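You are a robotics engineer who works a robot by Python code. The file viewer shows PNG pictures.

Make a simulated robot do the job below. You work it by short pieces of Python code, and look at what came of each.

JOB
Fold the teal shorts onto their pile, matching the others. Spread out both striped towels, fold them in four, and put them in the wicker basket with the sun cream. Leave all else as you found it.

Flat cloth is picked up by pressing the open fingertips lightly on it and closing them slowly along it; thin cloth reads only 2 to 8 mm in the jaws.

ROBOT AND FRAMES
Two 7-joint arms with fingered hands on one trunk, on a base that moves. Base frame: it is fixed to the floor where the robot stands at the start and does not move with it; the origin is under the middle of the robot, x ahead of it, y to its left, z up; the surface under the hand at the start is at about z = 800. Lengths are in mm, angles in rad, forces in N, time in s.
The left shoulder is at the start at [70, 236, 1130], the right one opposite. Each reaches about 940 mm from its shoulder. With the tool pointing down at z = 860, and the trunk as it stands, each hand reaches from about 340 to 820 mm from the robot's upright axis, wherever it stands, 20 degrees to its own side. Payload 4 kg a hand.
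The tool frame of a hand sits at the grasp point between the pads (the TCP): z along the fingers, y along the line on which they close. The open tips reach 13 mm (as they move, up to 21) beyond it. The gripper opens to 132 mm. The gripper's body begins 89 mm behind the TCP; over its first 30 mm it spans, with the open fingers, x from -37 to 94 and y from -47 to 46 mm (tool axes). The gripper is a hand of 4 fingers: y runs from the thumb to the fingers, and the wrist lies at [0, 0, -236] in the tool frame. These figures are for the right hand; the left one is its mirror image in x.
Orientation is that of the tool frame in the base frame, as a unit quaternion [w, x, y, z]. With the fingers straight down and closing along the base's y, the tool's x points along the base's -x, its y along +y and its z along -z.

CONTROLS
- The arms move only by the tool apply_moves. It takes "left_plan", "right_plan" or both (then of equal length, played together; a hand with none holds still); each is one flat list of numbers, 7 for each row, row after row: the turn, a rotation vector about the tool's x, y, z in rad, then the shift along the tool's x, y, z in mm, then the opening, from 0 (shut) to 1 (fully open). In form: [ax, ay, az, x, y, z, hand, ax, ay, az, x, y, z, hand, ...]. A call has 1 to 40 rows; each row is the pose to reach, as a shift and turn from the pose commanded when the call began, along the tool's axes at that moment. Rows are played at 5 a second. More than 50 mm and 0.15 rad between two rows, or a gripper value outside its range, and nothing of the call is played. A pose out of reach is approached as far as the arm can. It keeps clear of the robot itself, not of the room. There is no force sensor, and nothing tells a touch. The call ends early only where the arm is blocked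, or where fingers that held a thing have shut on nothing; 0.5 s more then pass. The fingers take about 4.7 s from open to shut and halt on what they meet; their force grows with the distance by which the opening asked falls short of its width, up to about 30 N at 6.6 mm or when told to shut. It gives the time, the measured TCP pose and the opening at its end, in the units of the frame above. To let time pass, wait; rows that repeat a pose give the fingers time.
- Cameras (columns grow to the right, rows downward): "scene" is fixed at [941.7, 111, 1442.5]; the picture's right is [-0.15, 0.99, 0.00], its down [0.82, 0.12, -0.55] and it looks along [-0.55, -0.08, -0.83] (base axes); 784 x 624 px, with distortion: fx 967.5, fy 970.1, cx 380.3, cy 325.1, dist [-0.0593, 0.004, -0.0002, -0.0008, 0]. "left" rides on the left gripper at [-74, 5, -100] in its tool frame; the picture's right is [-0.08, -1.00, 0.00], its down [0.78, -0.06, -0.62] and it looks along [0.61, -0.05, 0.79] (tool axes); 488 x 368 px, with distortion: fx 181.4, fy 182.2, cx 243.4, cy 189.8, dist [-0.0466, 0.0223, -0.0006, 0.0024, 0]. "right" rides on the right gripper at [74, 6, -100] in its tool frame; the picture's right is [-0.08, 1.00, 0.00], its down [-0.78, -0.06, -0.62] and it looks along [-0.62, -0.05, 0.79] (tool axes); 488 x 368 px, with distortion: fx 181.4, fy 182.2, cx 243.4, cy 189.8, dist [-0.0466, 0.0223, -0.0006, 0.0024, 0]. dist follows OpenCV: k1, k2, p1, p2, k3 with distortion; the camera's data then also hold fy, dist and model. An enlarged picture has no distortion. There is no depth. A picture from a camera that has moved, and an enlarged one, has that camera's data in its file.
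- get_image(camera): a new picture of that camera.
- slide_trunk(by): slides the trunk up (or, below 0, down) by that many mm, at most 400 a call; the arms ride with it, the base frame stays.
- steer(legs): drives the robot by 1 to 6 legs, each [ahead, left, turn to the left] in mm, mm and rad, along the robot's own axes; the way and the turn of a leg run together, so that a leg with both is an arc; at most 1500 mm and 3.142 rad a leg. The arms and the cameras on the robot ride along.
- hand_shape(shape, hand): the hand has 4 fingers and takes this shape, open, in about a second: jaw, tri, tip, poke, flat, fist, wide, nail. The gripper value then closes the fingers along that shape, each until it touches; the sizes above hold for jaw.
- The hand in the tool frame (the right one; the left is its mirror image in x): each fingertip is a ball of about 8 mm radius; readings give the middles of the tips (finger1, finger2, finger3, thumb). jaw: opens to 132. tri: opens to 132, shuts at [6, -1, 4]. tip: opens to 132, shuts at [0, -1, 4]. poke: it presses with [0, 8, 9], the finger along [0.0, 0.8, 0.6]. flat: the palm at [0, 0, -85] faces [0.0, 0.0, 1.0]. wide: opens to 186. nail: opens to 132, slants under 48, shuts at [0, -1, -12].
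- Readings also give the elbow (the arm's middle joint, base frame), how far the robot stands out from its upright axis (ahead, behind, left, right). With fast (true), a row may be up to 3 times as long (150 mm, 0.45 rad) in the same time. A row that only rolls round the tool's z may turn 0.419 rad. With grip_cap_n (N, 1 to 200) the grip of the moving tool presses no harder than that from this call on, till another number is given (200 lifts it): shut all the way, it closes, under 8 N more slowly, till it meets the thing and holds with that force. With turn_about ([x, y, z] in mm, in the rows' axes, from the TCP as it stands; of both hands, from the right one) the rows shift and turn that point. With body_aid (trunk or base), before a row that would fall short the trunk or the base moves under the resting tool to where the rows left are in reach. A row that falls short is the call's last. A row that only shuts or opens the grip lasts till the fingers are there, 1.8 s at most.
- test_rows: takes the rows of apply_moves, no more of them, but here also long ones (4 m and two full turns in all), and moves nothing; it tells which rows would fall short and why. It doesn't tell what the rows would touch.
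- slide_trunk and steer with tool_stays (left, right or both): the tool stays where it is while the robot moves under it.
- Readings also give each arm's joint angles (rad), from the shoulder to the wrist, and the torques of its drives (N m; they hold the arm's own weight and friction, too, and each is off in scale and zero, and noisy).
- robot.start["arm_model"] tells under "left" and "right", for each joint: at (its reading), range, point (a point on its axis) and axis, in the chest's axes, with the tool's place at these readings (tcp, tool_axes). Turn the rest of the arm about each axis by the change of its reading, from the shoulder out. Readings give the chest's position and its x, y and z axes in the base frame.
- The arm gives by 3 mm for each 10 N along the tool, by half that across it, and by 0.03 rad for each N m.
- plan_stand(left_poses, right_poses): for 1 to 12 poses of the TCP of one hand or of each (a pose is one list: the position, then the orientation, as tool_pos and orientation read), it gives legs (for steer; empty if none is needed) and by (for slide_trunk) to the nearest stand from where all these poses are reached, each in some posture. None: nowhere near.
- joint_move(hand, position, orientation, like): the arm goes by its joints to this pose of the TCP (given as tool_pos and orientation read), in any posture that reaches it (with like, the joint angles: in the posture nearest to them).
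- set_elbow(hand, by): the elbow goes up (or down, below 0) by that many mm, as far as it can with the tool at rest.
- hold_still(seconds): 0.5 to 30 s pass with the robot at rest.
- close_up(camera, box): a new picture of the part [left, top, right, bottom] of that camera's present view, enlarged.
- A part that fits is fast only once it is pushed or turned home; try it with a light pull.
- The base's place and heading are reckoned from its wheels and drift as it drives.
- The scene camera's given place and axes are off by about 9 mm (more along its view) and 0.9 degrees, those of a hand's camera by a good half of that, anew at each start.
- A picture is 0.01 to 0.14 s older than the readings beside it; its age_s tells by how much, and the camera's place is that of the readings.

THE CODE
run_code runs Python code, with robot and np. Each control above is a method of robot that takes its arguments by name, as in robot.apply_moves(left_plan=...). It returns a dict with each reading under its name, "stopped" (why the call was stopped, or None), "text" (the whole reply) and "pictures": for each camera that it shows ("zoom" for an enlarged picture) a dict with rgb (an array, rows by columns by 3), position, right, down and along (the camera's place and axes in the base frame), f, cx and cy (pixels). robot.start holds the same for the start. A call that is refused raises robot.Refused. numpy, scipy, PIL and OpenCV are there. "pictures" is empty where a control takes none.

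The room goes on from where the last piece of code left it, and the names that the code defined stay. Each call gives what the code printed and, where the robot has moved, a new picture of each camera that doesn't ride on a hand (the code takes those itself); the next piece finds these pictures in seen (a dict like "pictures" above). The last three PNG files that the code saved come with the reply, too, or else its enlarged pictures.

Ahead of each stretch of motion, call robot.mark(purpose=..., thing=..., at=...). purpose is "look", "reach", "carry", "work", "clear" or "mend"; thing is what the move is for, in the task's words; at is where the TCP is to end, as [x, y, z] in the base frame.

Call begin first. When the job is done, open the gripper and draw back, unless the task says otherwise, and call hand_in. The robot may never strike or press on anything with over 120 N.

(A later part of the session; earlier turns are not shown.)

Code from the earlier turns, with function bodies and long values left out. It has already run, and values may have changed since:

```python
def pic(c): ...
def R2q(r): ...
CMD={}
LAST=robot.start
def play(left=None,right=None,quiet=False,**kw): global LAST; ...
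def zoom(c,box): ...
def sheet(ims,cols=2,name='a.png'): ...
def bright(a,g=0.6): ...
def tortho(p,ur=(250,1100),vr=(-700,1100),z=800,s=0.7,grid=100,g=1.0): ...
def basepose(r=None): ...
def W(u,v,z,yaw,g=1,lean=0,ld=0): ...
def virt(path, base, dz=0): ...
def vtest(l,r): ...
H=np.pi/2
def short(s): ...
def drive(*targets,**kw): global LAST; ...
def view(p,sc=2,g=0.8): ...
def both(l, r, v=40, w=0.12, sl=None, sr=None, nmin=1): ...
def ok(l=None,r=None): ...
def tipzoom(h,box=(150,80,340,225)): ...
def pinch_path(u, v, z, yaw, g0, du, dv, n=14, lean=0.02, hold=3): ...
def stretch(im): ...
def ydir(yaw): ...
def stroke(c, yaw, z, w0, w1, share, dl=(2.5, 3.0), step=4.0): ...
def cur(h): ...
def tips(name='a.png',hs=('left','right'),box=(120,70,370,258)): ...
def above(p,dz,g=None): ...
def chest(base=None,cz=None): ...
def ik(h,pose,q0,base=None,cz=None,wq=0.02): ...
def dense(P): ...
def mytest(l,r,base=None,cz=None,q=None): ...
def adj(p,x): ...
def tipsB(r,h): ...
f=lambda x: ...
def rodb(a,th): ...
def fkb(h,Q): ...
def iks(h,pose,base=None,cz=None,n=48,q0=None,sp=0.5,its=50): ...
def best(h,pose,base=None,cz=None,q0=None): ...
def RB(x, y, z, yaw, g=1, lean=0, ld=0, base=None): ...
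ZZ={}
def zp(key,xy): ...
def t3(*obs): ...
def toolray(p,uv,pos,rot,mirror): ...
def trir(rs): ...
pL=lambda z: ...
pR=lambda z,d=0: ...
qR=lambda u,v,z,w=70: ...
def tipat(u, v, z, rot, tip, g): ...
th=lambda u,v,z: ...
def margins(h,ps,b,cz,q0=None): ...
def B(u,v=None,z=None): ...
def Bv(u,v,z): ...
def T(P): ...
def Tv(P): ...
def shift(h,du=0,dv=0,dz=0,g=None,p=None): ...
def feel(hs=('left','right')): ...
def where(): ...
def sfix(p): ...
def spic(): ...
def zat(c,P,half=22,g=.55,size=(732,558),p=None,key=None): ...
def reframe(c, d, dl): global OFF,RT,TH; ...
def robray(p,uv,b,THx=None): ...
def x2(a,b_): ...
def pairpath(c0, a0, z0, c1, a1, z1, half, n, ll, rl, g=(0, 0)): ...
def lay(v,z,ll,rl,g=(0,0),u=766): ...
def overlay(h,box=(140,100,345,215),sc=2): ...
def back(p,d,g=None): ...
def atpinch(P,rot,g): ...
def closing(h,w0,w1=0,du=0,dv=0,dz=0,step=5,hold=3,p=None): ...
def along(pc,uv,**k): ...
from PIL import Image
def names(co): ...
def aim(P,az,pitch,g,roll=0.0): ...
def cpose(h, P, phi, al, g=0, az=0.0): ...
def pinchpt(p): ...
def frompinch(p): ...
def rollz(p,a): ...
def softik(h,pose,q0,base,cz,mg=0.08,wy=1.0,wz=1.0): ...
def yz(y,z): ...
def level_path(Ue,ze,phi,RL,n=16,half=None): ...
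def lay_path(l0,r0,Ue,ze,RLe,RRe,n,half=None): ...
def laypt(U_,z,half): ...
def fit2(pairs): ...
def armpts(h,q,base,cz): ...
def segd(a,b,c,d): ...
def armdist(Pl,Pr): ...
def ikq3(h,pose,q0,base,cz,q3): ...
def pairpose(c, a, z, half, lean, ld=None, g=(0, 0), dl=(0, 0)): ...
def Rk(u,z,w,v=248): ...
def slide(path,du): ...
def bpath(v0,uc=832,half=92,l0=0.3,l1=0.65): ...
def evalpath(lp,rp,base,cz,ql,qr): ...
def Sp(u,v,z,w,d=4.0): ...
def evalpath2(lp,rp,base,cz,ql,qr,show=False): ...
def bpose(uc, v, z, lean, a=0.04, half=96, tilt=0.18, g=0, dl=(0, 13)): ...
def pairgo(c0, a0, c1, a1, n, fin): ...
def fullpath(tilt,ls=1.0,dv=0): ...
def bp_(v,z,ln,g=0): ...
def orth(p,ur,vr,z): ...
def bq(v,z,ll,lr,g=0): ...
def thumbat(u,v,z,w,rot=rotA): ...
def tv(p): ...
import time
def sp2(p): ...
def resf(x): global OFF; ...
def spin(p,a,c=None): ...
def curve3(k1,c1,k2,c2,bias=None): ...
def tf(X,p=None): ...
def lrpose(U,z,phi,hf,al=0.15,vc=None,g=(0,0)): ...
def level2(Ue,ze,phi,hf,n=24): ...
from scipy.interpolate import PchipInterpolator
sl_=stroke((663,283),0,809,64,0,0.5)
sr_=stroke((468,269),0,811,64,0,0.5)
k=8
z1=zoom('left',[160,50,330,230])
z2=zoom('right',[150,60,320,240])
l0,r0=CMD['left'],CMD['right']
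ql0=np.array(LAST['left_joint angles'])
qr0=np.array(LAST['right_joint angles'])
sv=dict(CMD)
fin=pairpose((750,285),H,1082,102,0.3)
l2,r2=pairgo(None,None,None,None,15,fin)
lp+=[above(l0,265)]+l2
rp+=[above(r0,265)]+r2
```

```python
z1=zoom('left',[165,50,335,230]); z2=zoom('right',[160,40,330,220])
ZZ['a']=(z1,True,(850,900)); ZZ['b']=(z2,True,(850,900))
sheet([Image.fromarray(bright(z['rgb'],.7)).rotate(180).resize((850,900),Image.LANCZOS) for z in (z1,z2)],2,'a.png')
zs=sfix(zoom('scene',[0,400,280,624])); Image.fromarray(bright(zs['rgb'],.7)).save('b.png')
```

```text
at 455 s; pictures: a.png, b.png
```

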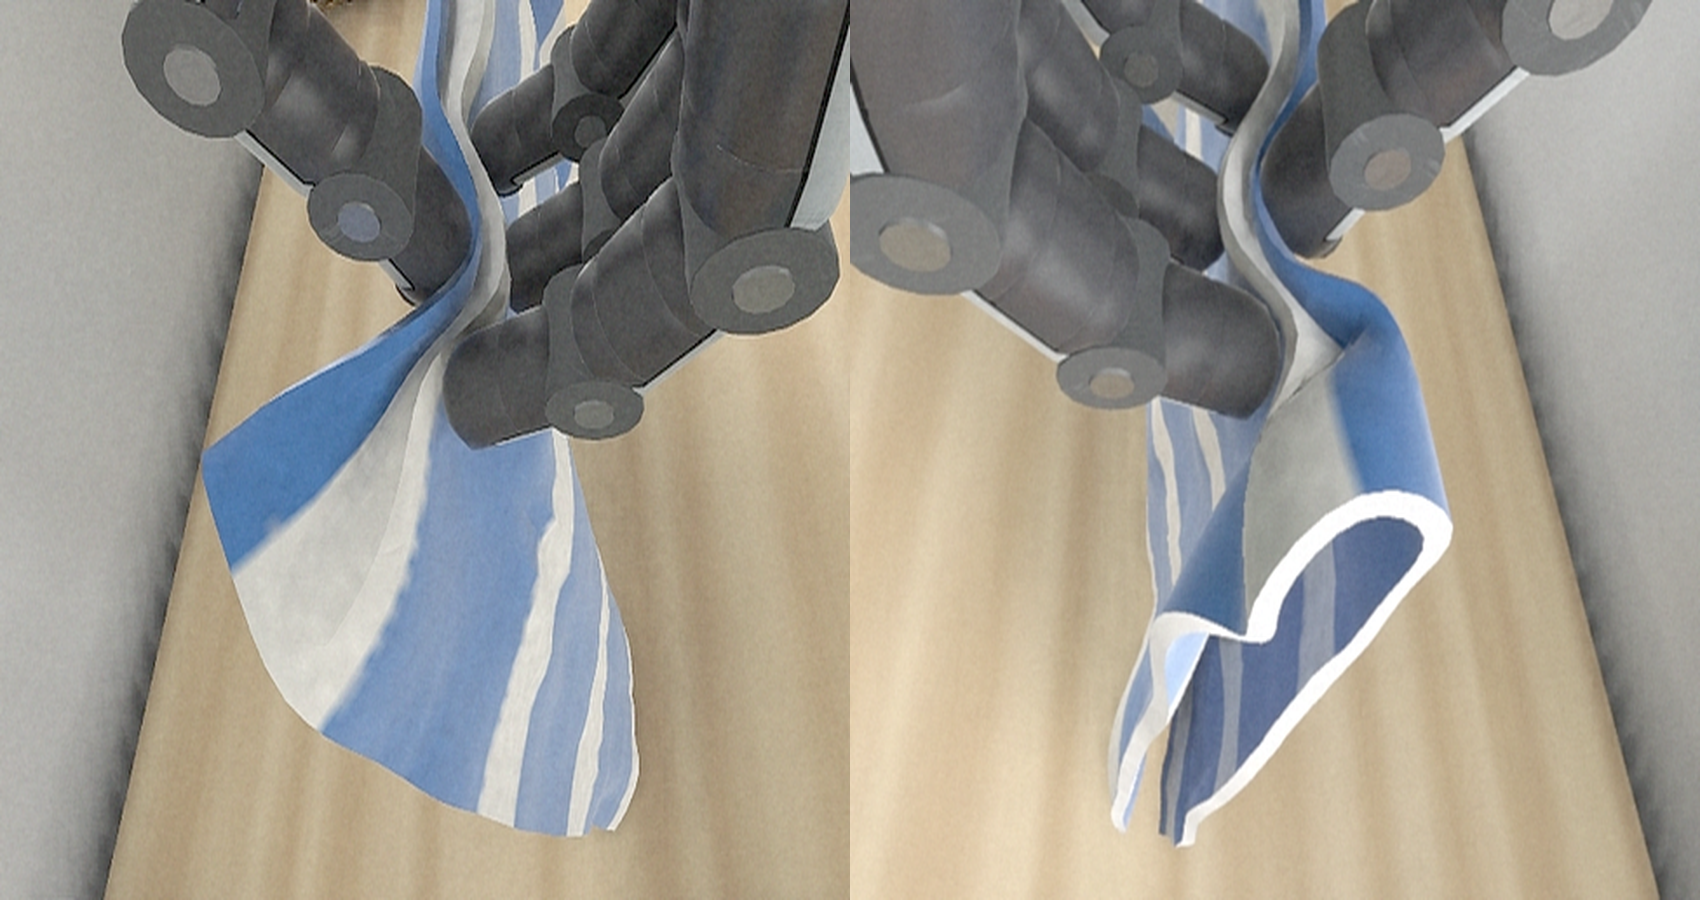

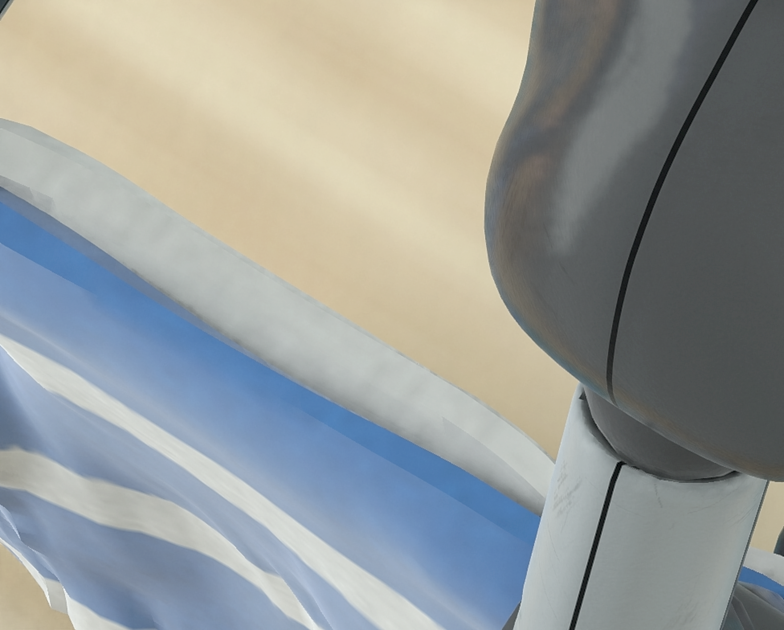

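```python
K=np.array([(750,1082,.3),(742,1055,.31),(715,1020,.36),(650,955,.5),(575,880,.68),(530,843,.77),(508,834,.8)])
sK=np.r_[0,np.cumsum(np.linalg.norm(np.diff(K[:,:2],axis=0),axis=1))]; fK=PchipInterpolator(sK,K)
n=20; lp,rp=[],[]
for i in range(1,n+1):
    t=i/n; u,z,ph=fK(sK[-1]*(0.7*t+0.3*t*t*(3-2*t))); a,b=pairpose((u,285),H,z,102,ph); lp.append(a); rp.append(b)
ql0=np.array(LAST['left_joint angles']); qr0=np.array(LAST['right_joint angles'])
print(evalpath2(lp,rp,basepose(),LAST['chest position'][2],ql0,qr0)); print(short(vtest(lp,rp)))
print(short(vtest(lp,None)),short(vtest(None,rp)))
```

```text
[0.1, 0.0, 99.79, 1.48, 1.4, 290.24]
left hand would fall short: row 20 (row 20: joint 3, 5 at its end (1 is at the shoulder); short by 11.0 mm and 0.017 rad
left hand would fall short: row 20 (row 20: joint 3, 5 at its end (1 is at the shoulder); short by 11.0 mm and 0.017 rad OK
at 455 s; pictures: scene
```

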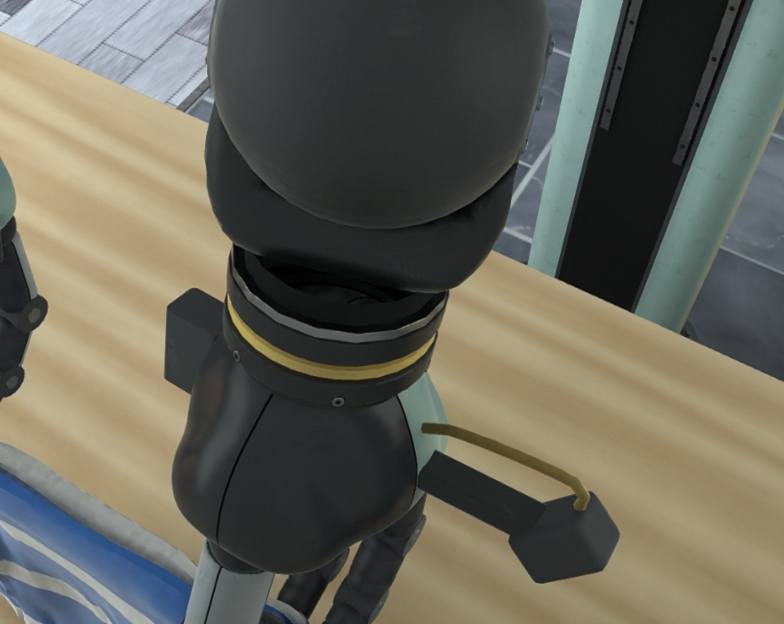

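```python
def laypath(dU,vc=290):
    K=np.array([(750,1082,.3),(750+dU*.35,1058,.31),(715+dU*.9,1020,.36),(650+dU,955,.5),(575+dU,880,.68),(530+dU,843,.77),(508+dU,834,.8)])
    sK=np.r_[0,np.cumsum(np.linalg.norm(np.diff(K[:,:2],axis=0),axis=1))]; fK=PchipInterpolator(sK,K)
    n=20; lp,rp=[],[]
    for i in range(1,n+1):
        t=i/n; u,z,ph=fK(sK[-1]*(0.7*t+0.3*t*t*(3-2*t))); a,b=pairpose((u,285+(vc-285)*t),H,z,102,ph); lp.append(a); rp.append(b)
    l2,r2=[],[]
    for du,z,ph,w in [(0,834,.8,10),(-1,833,.79,16),(-4,832,.76,22),(-10,831,.71,28),(-19,830,.65,33),(-30,829,.58,38),(-42,830,.5,42),(-52,838,.42,46),(-56,860,.34,50)]:
        a,b=pairpose((508+dU+du,vc),H,z,102,ph,g=(w/132,w/132)); l2.append(a); r2.append(b)
    return lp,rp,l2,r2
for dU in (30,45,60):
    lp,rp,l2,r2=laypath(dU)
    print(dU,evalpath2(lp+l2,rp+r2,basepose(),LAST['chest position'][2],ql0,qr0),short(vtest(lp+l2,rp+r2)))
```

```text
30 [0.02, 0.0, 125.04, 1.42, 1.34, 306.97] OK
45 [0.0, 0.0, 135.69, 1.4, 1.31, 319.78] OK
60 [0.0, 0.0, 155.57, 1.37, 1.28, 334.31] OK
at 455 s; pictures: scene
```

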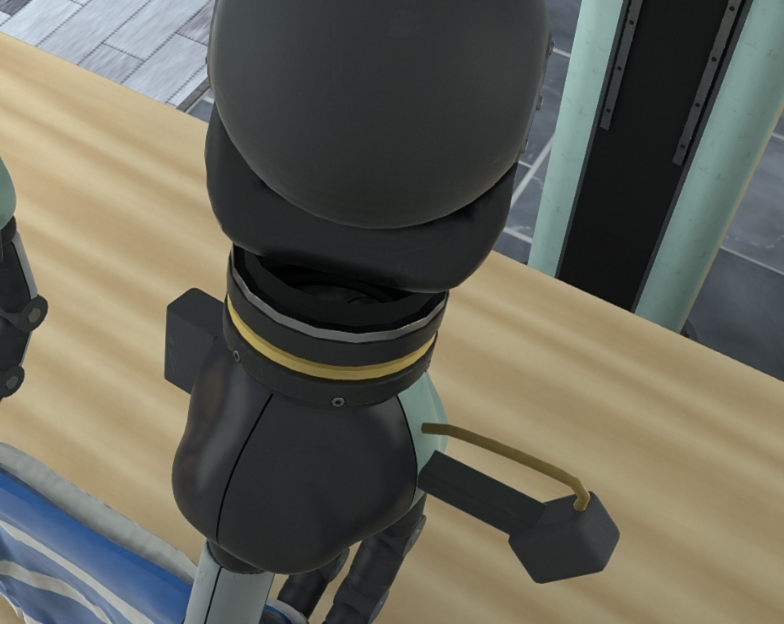

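```python
dU=42
K=np.array([(750,1082,.3),(785,1080,.3),(800,1068,.3),(788,1050,.32),(715+dU,1018,.36),(650+dU,955,.5),(575+dU,880,.68),(530+dU,843,.77),(508+dU,834,.8)])
sK=np.r_[0,np.cumsum(np.linalg.norm(np.diff(K[:,:2],axis=0),axis=1))]; fK=PchipInterpolator(sK,K)
n=24; lp,rp=[],[]
for i in range(1,n+1):
    t=i/n; u,z,ph=fK(sK[-1]*(0.6*t+0.4*t*t*(3-2*t))); a,b=pairpose((u,285+5*t),H,z,102,ph); lp.append(a); rp.append(b)
_,_,l2,r2=laypath(dU)
if ok(lp+l2,rp+r2):
    robot.mark(purpose='work',thing='blue striped towel, lay it folded in half',at=[float(x) for x in lp[-1][0]])
    play(lp,rp,quiet=True); time.sleep(1); where()
    sheet([view(pic('left')),view(pic('right'))],2,'a.png')
```

```text
left [551.  391.4 833.3] w 2.9 z axis [ 0.72 -0.   -0.7 ] y axis [-0.7  -0.   -0.72]
right [550.5 186.3 833.5] w 6.5 z axis [ 0.71 -0.   -0.7 ] y axis [-0.7  -0.   -0.71]
at 461 s; pictures: scene, a.png
```

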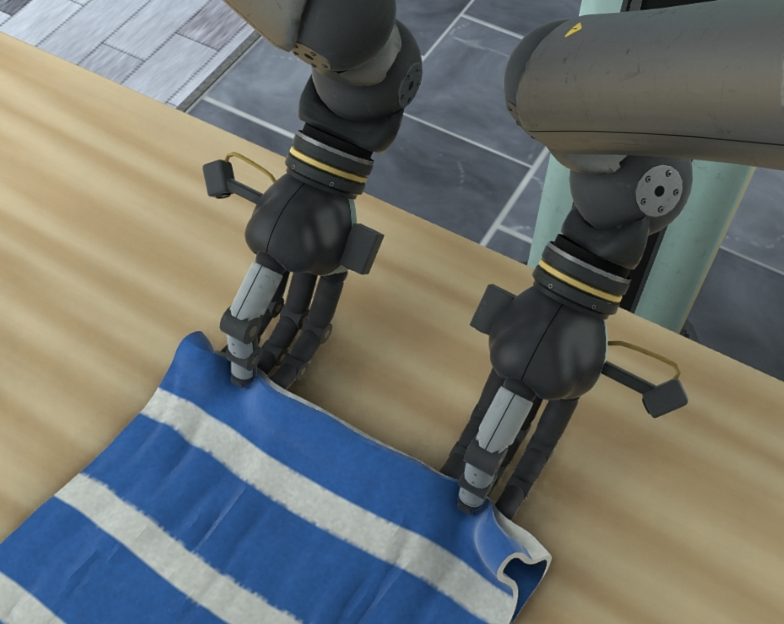

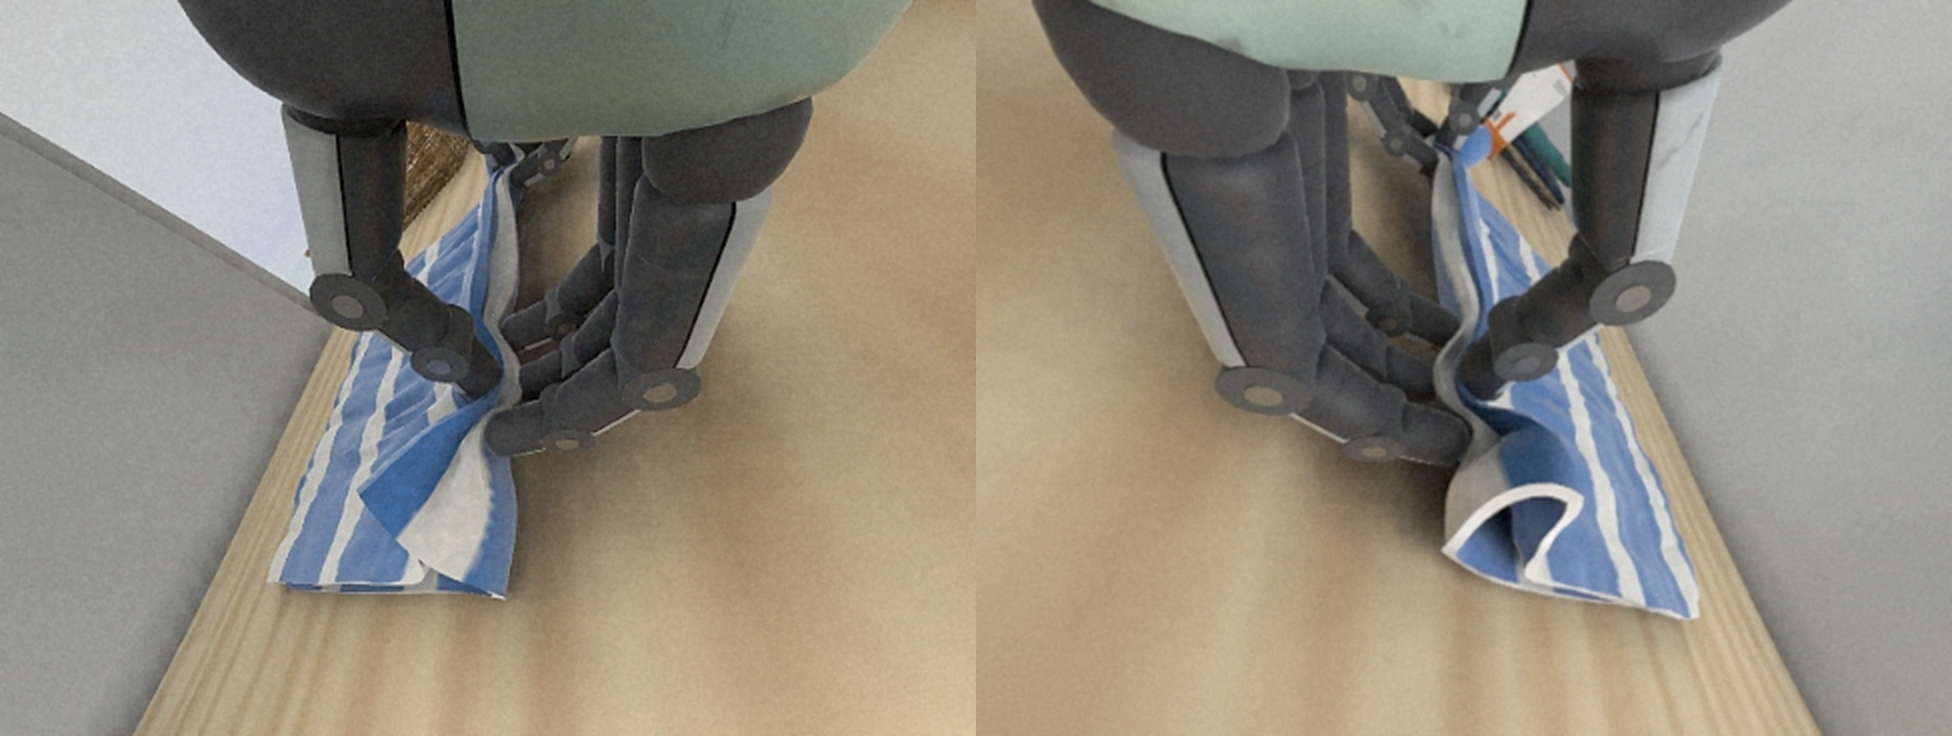

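```python
robot.mark(purpose='clear',thing='blue striped towel',at=[float(x) for x in l2[-1][0]])
play(l2,r2,quiet=True); time.sleep(1); where()
sheet([view(pic('left')),view(pic('right'))],2,'a.png')
```

```text
left [494.1 391.8 860.1] w 47.6 z axis [ 0.33 -0.   -0.94] y axis [-0.94 -0.   -0.33]
right [494.6 188.  859.4] w 47.4 z axis [ 0.34  0.   -0.94] y axis [-0.94 -0.   -0.34]
at 463 s; pictures: scene, a.png
```

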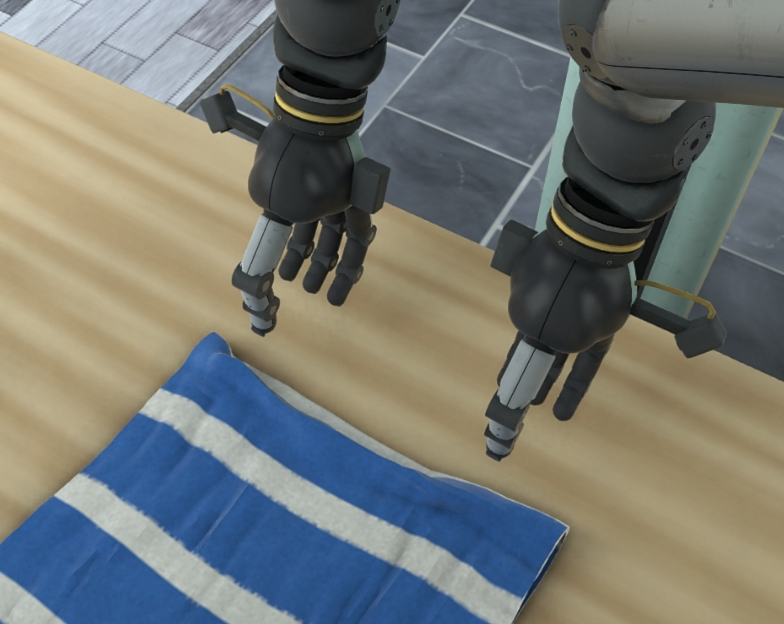

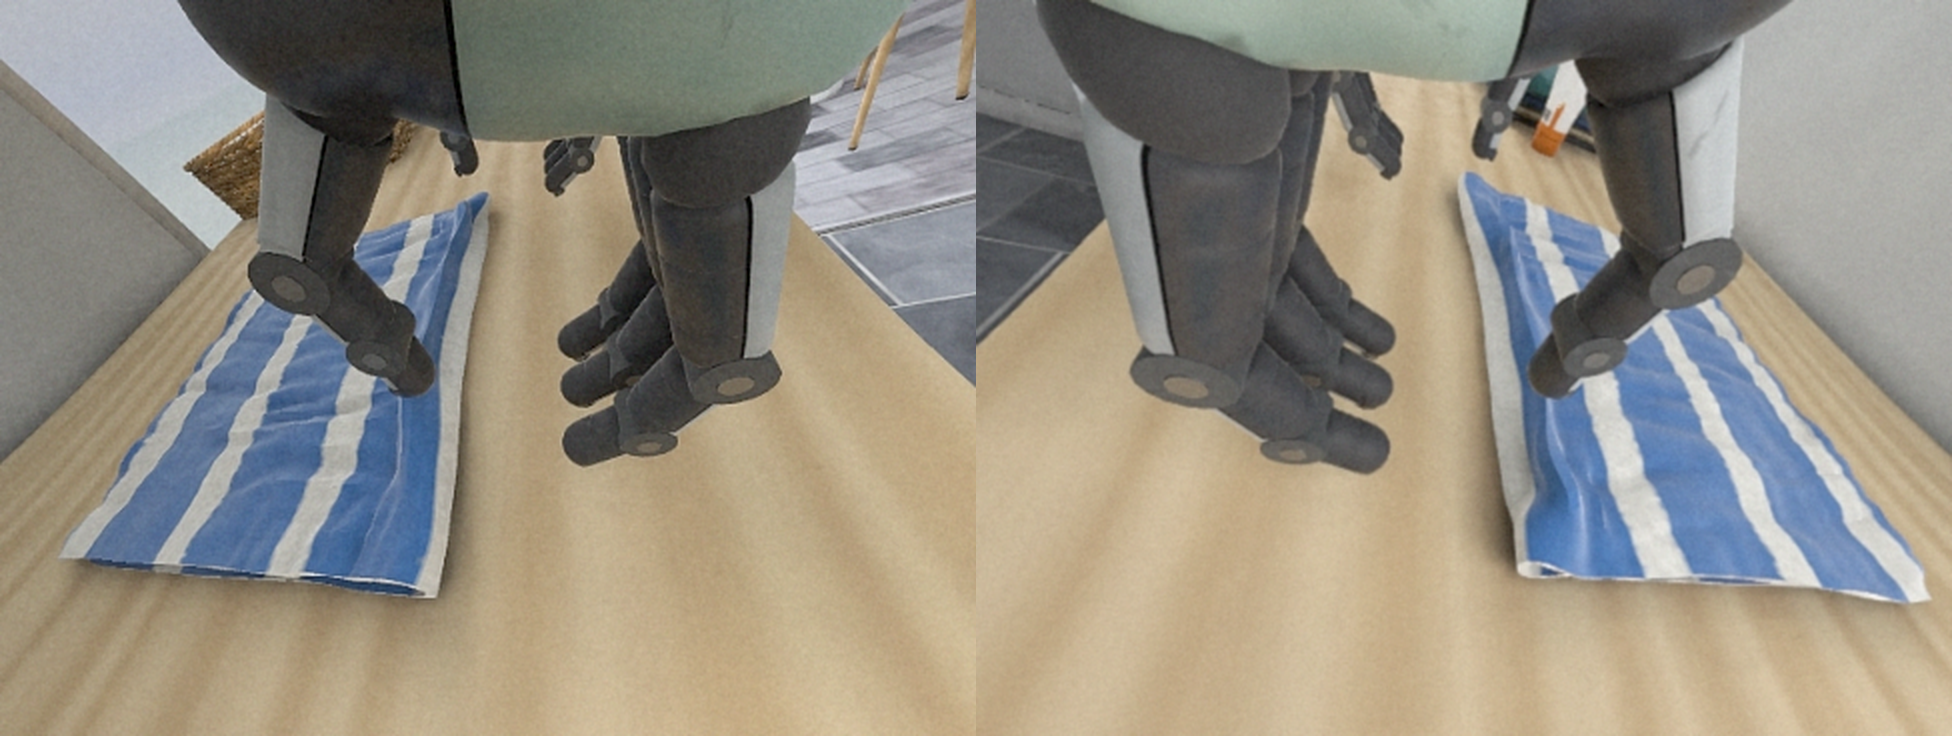

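```python
pl=pic('left'); pr=pic('right'); s=spic()
sheet([tortho([p],(480,860),(80,500),808,1.5,20) for p in (s,pl,pr)],3,'b.png')
z1=zoom('left',[250,50,470,216]); z2=zoom('right',[0,45,230,218])
ZZ['a']=(z1,True,(976,736)); ZZ['b']=(z2,True,(976,736))
sheet([Image.fromarray(bright(z['rgb'],.7)).rotate(180).resize((976,736),Image.LANCZOS) for z in (z1,z2)],2,'a.png')
```

```text
at 463 s; pictures: b.png, a.png
```

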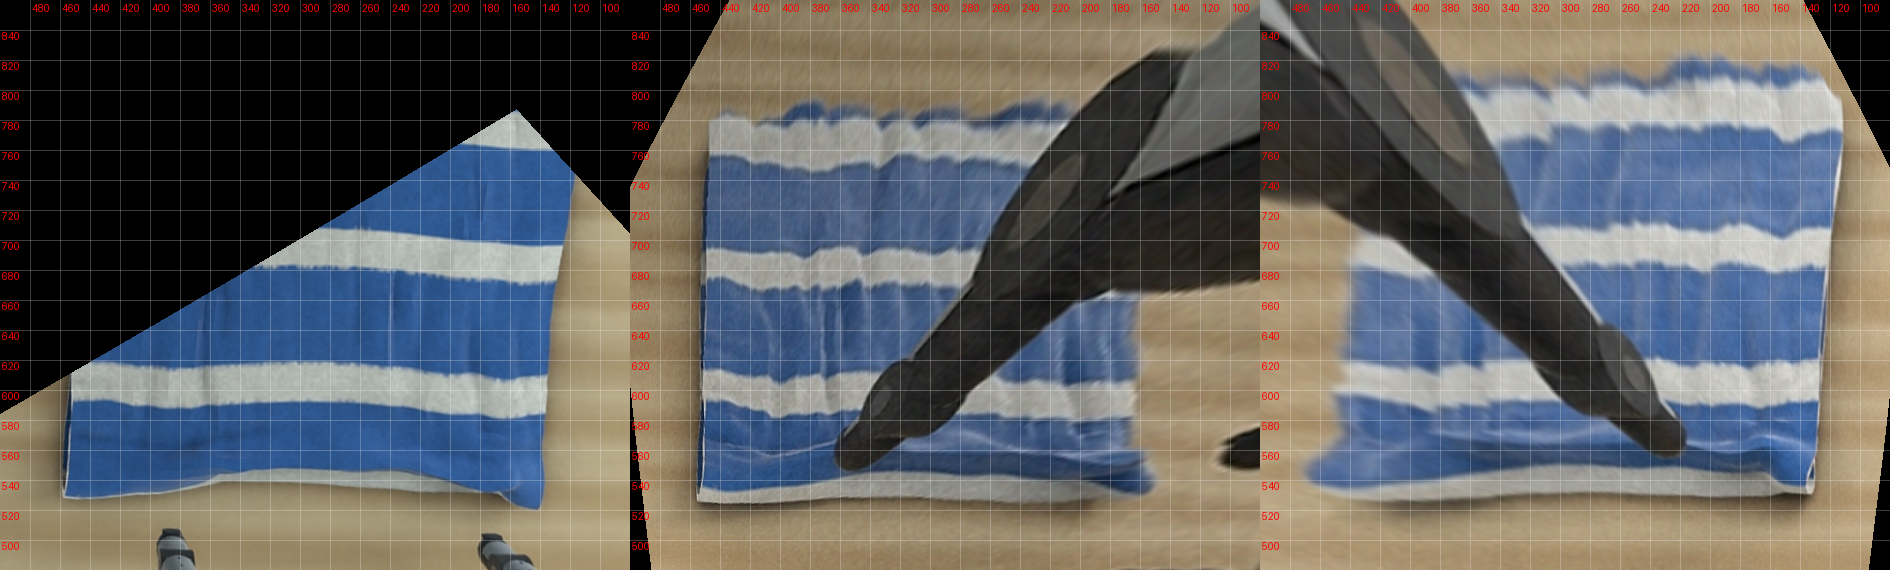

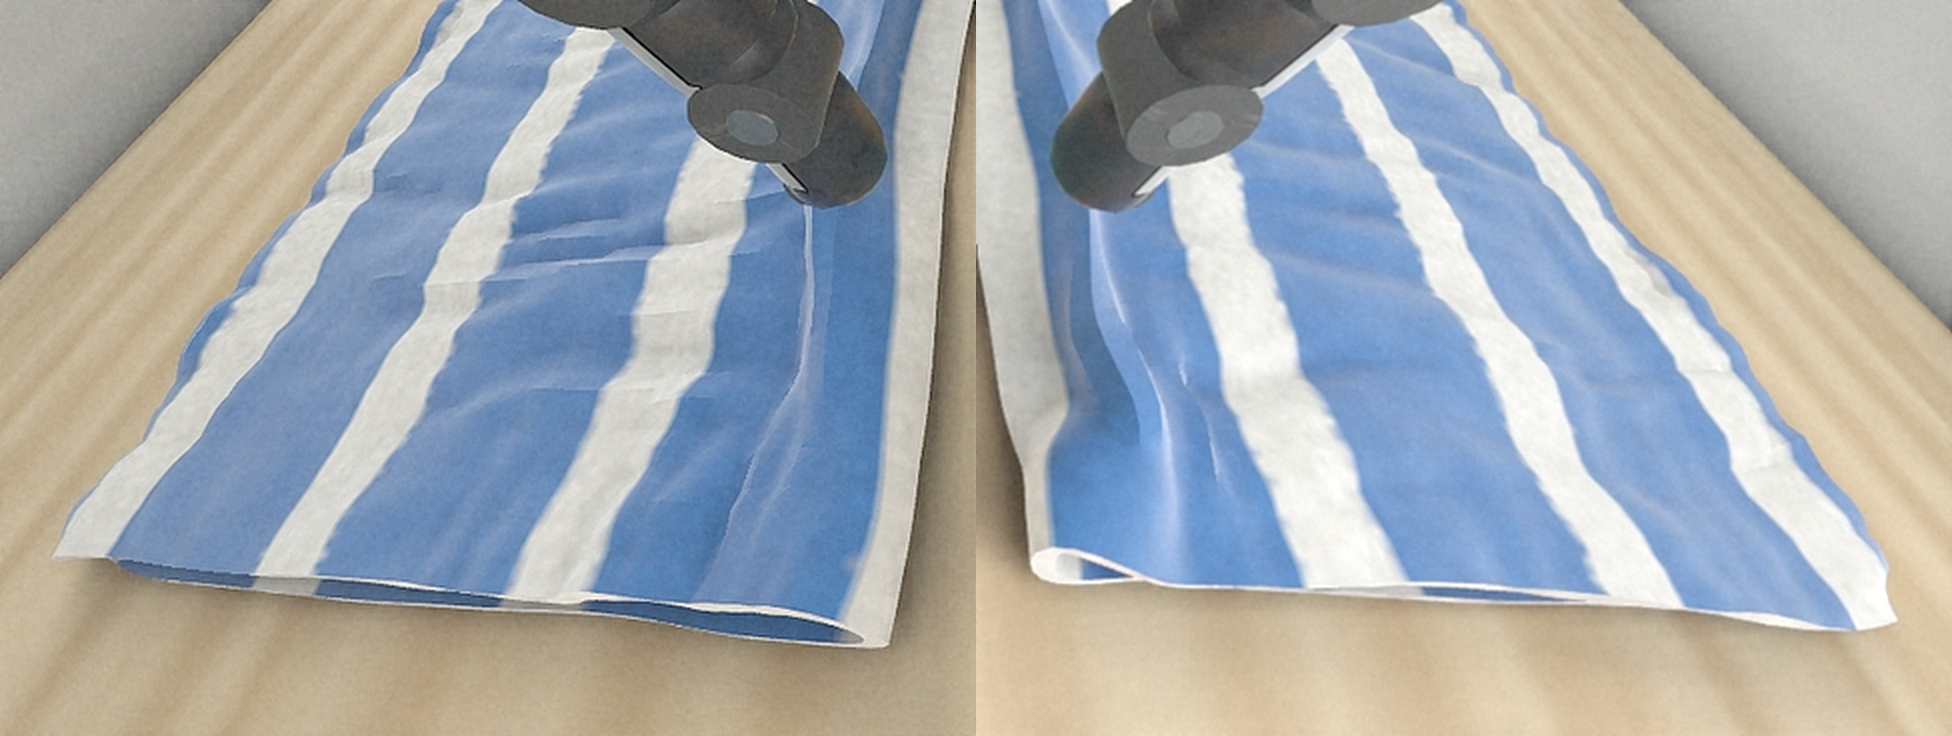

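```python
A2=-0.075
b2=np.array([182,363,-0.155]); dz=0
tl=W(761,286,866,A2,70/132,0.035,H+A2); tr=W(568,286,866,A2,70/132,0.035,H+A2)
vl=virt([tl],b2,dz)[0]; vr=virt([tr],b2,dz)[0]
print(np.round(T(vl[0])),np.round(T(vr[0])))
lp,rp=pairgo(None,None,None,None,14,(vl,vr))
g0=CMD['left'][2]
lp=[(p[0]+[0,0,14*np.sin(np.pi*(i+1)/14)],p[1],g0+(p[2]-g0)*(i+1)/14) for i,p in enumerate(lp)]; rp=[(p[0]+[0,0,14*np.sin(np.pi*(i+1)/14)],p[1],g0+(p[2]-g0)*(i+1)/14) for i,p in enumerate(rp)]
ql0=np.array(LAST['left_joint angles']); qr0=np.array(LAST['right_joint angles'])
print(evalpath2(lp,rp,basepose(),LAST['chest position'][2],ql0,qr0)); print(short(vtest(lp,rp)),max((a[1].inv()*b[1]).magnitude() for a,b in zip(rp,rp[1:])))
```

```text
[657. 278. 866.] [465. 264. 866.]
[0.0, 0.0, 134.71, 1.23, 1.93, 360.64]
OK 0.142681640104149
at 463 s; pictures: scene
```

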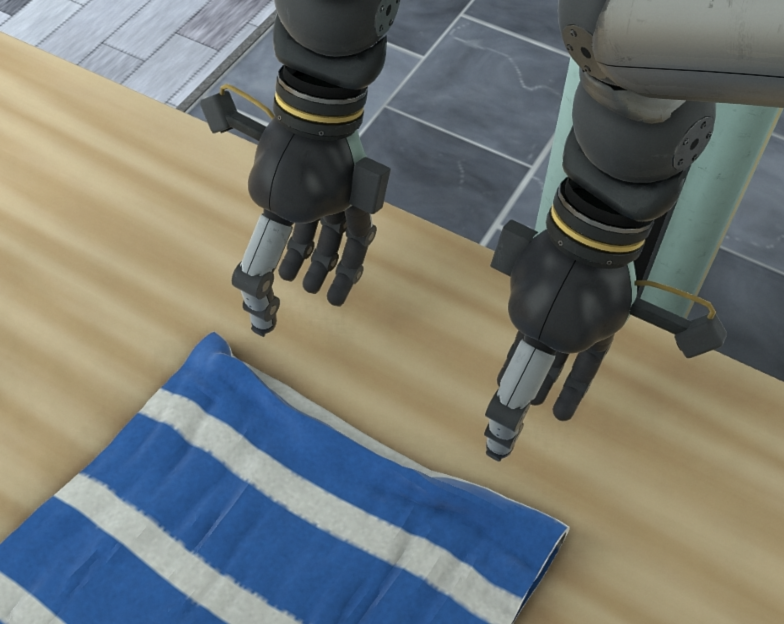

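```python
robot.mark(purpose='reach',thing='blue striped towel, middle line for the second fold',at=[float(x) for x in B(761,286,811.5)])
play(lp,rp,quiet=True)
drive(tuple(b2)); where()
pl=pic('left'); pr=pic('right')
sheet([view(pl),view(pr)],2,'a.png')
sheet([tortho([p],(490,850),(80,500),808,2,20) for p in (pl,pr)],2,'b.png')
```

```text
base [184.841 366.986  -0.153] stopped None
left [761.  287.8 865.8] w 69.5 z axis [-0.    0.03 -1.  ] y axis [0.07 1.   0.03]
right [568.  287.4 866.2] w 69.0 z axis [-0.    0.03 -1.  ] y axis [0.07 1.   0.03]
at 469 s; pictures: scene, a.png, b.png
```

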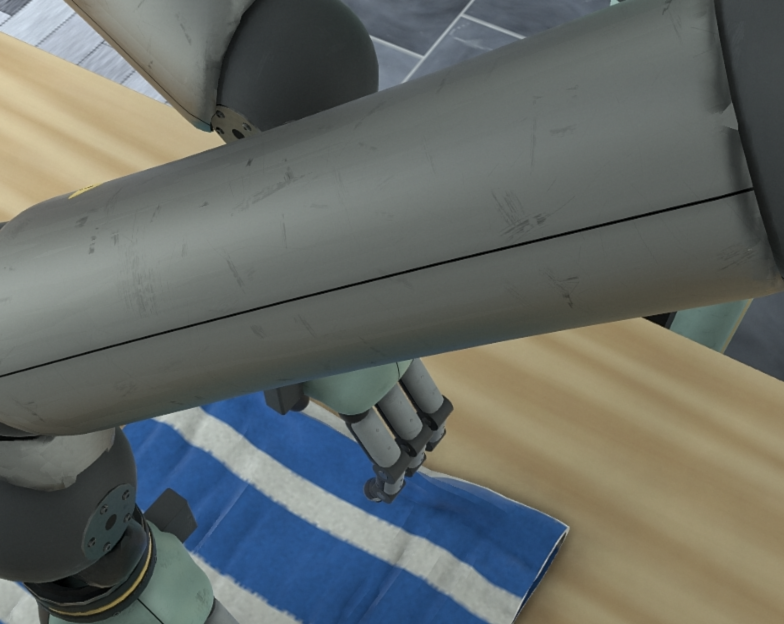

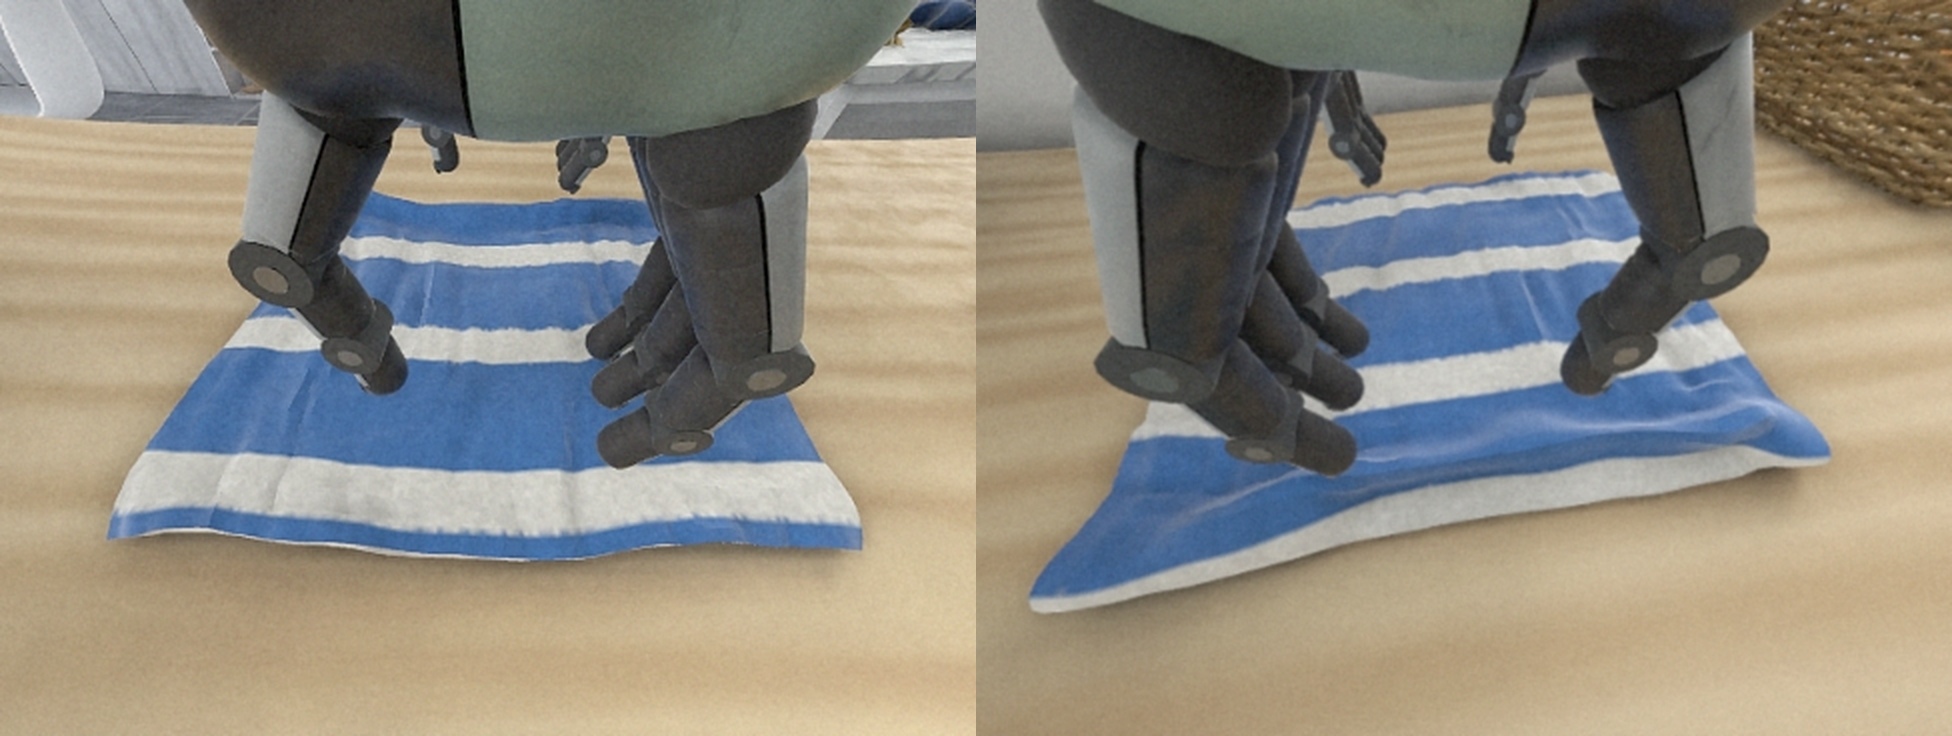

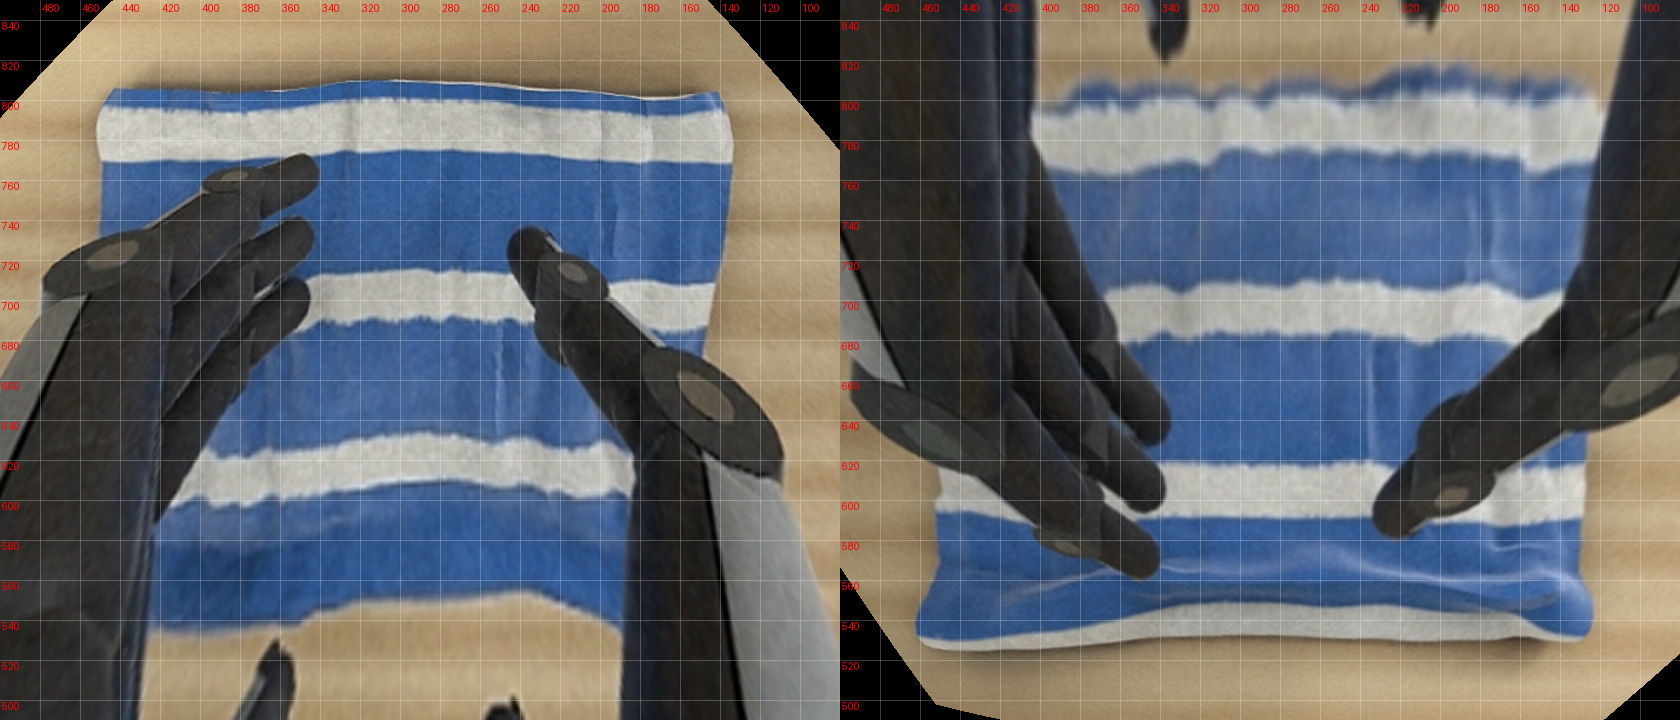

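```python
sl_=stroke((767,287),A2,811.5,70,0,0.5); sr_=stroke((573,289),A2,813,70,0,0.5)
l1,r1=both([above(sl_[0],12),sl_[0]],[above(sr_[0],12),sr_[0]],v=14,nmin=3)
k=9
play(l1+sl_[1:k+1],r1+sr_[1:k+1],quiet=True,grip_cap_n=14); feel()
sheet([view(pic('left')),view(pic('right'))],2,'a.png')
```

```text
left at [767.  287.  811.5] err [-0.1  0.2  3.8] w 30.4 tips z [ 4.   4.4  4.7 -0.2] y [ 23.   23.   22.5 -16. ] tq56 [0.35, 0.03]
  right at [573. 289. 813.] err [0.8 0.7 2.4] w 30.6 tips z [3.8 4.3 3.5 0.3] y [ 21.8  21.4  20.7 -16.5] tq56 [-0.2, -0.02]
at 472 s; pictures: scene, a.png
```

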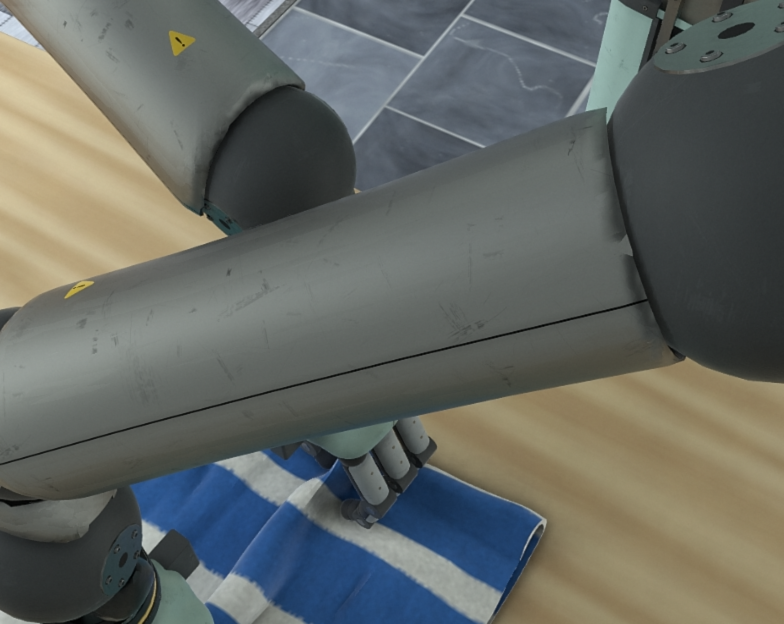

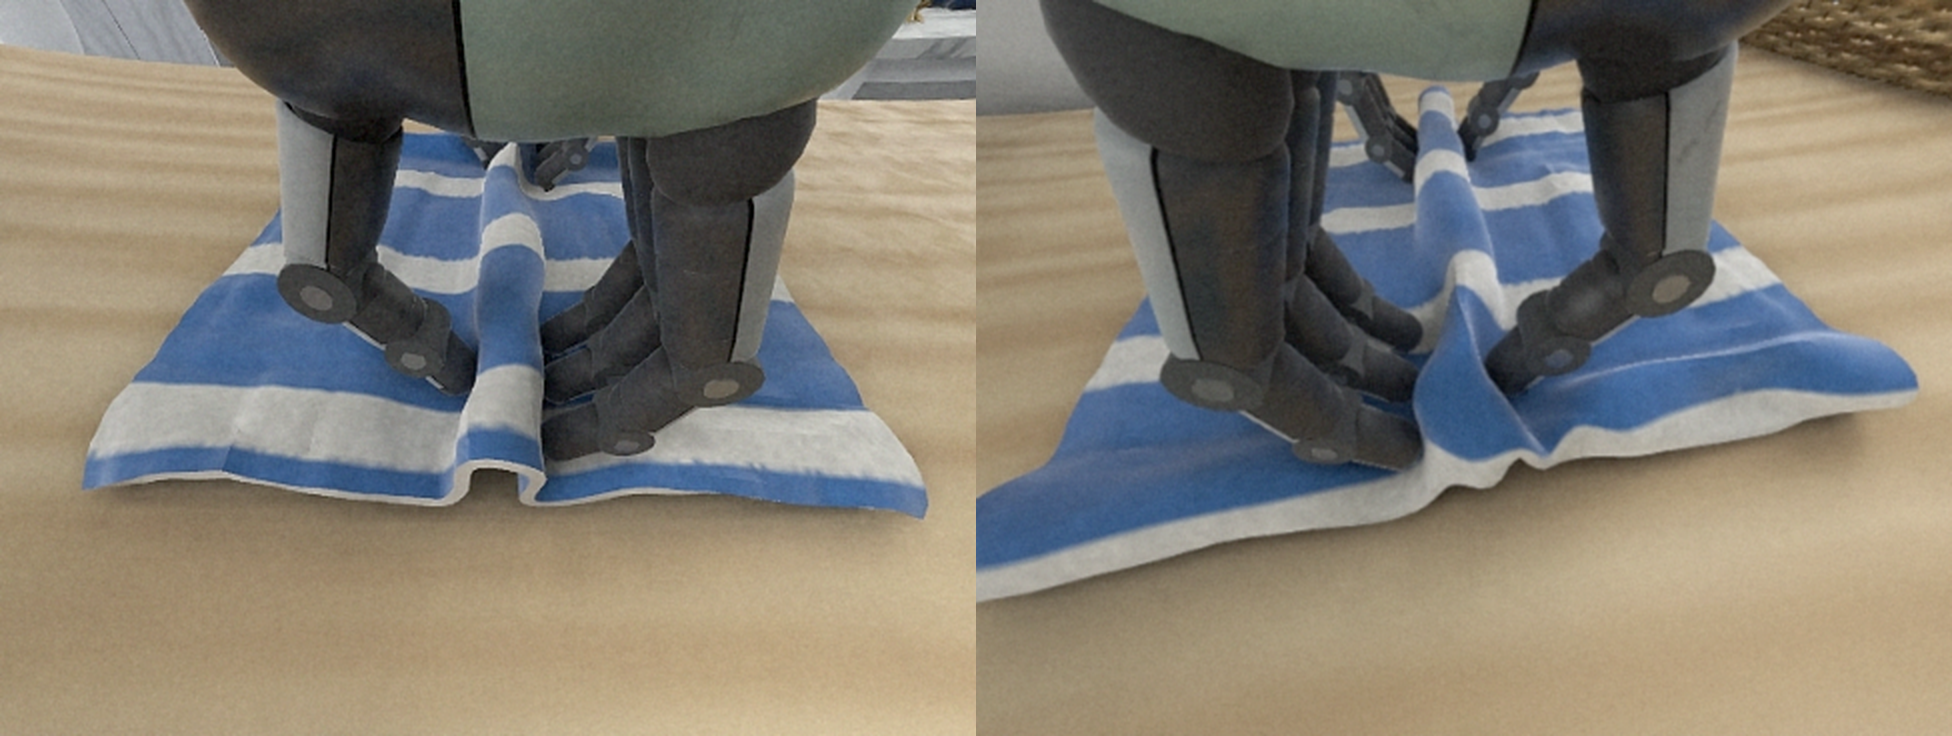

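```python
z1=zoom('left',[195,95,285,163]); z2=zoom('left',[10,90,470,190])
sheet([Image.fromarray(bright(z1['rgb'],.45)).rotate(180).resize((976,736),Image.LANCZOS),Image.fromarray(bright(z2['rgb'],.6)).rotate(180).resize((976,736),Image.LANCZOS)],2,'a.png')
print(z2['rgb'].shape)
```

```text
(372, 488, 3)
at 472 s; pictures: a.png
```

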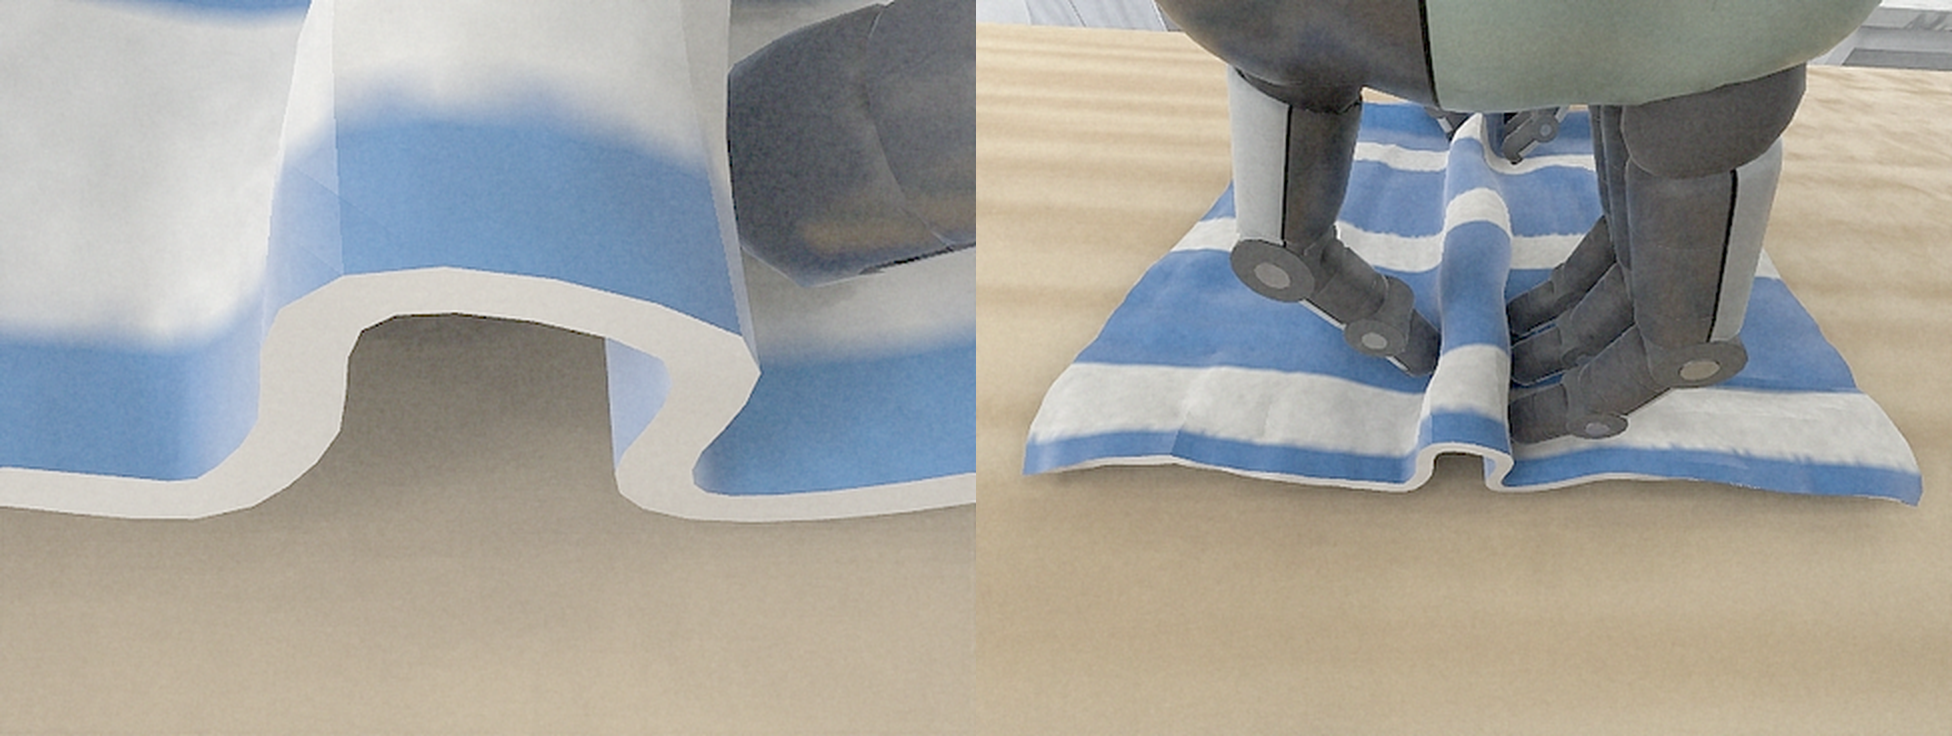

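```python
play(sl_[k+1:]+[sl_[-1]]*2,sr_[k+1:]+[sr_[-1]]*2,quiet=True); feel()
sheet([view(pic('left')),view(pic('right'))],2,'a.png')
```

```text
left at [767.  287.  811.5] err [-0.1  0.2  4.1] w 16.0 tips z [4.2 4.9 3.9 0.7] y [15.2 18.4 14.  -9.6] tq56 [0.78, -0.11]
  right at [573. 289. 813.] err [0.6 0.9 3. ] w 18.4 tips z [3.5 4.2 3.4 1.2] y [ 13.3  18.8  15.  -10.8] tq56 [-0.31, 0.49]
at 475 s; pictures: scene, a.png
```

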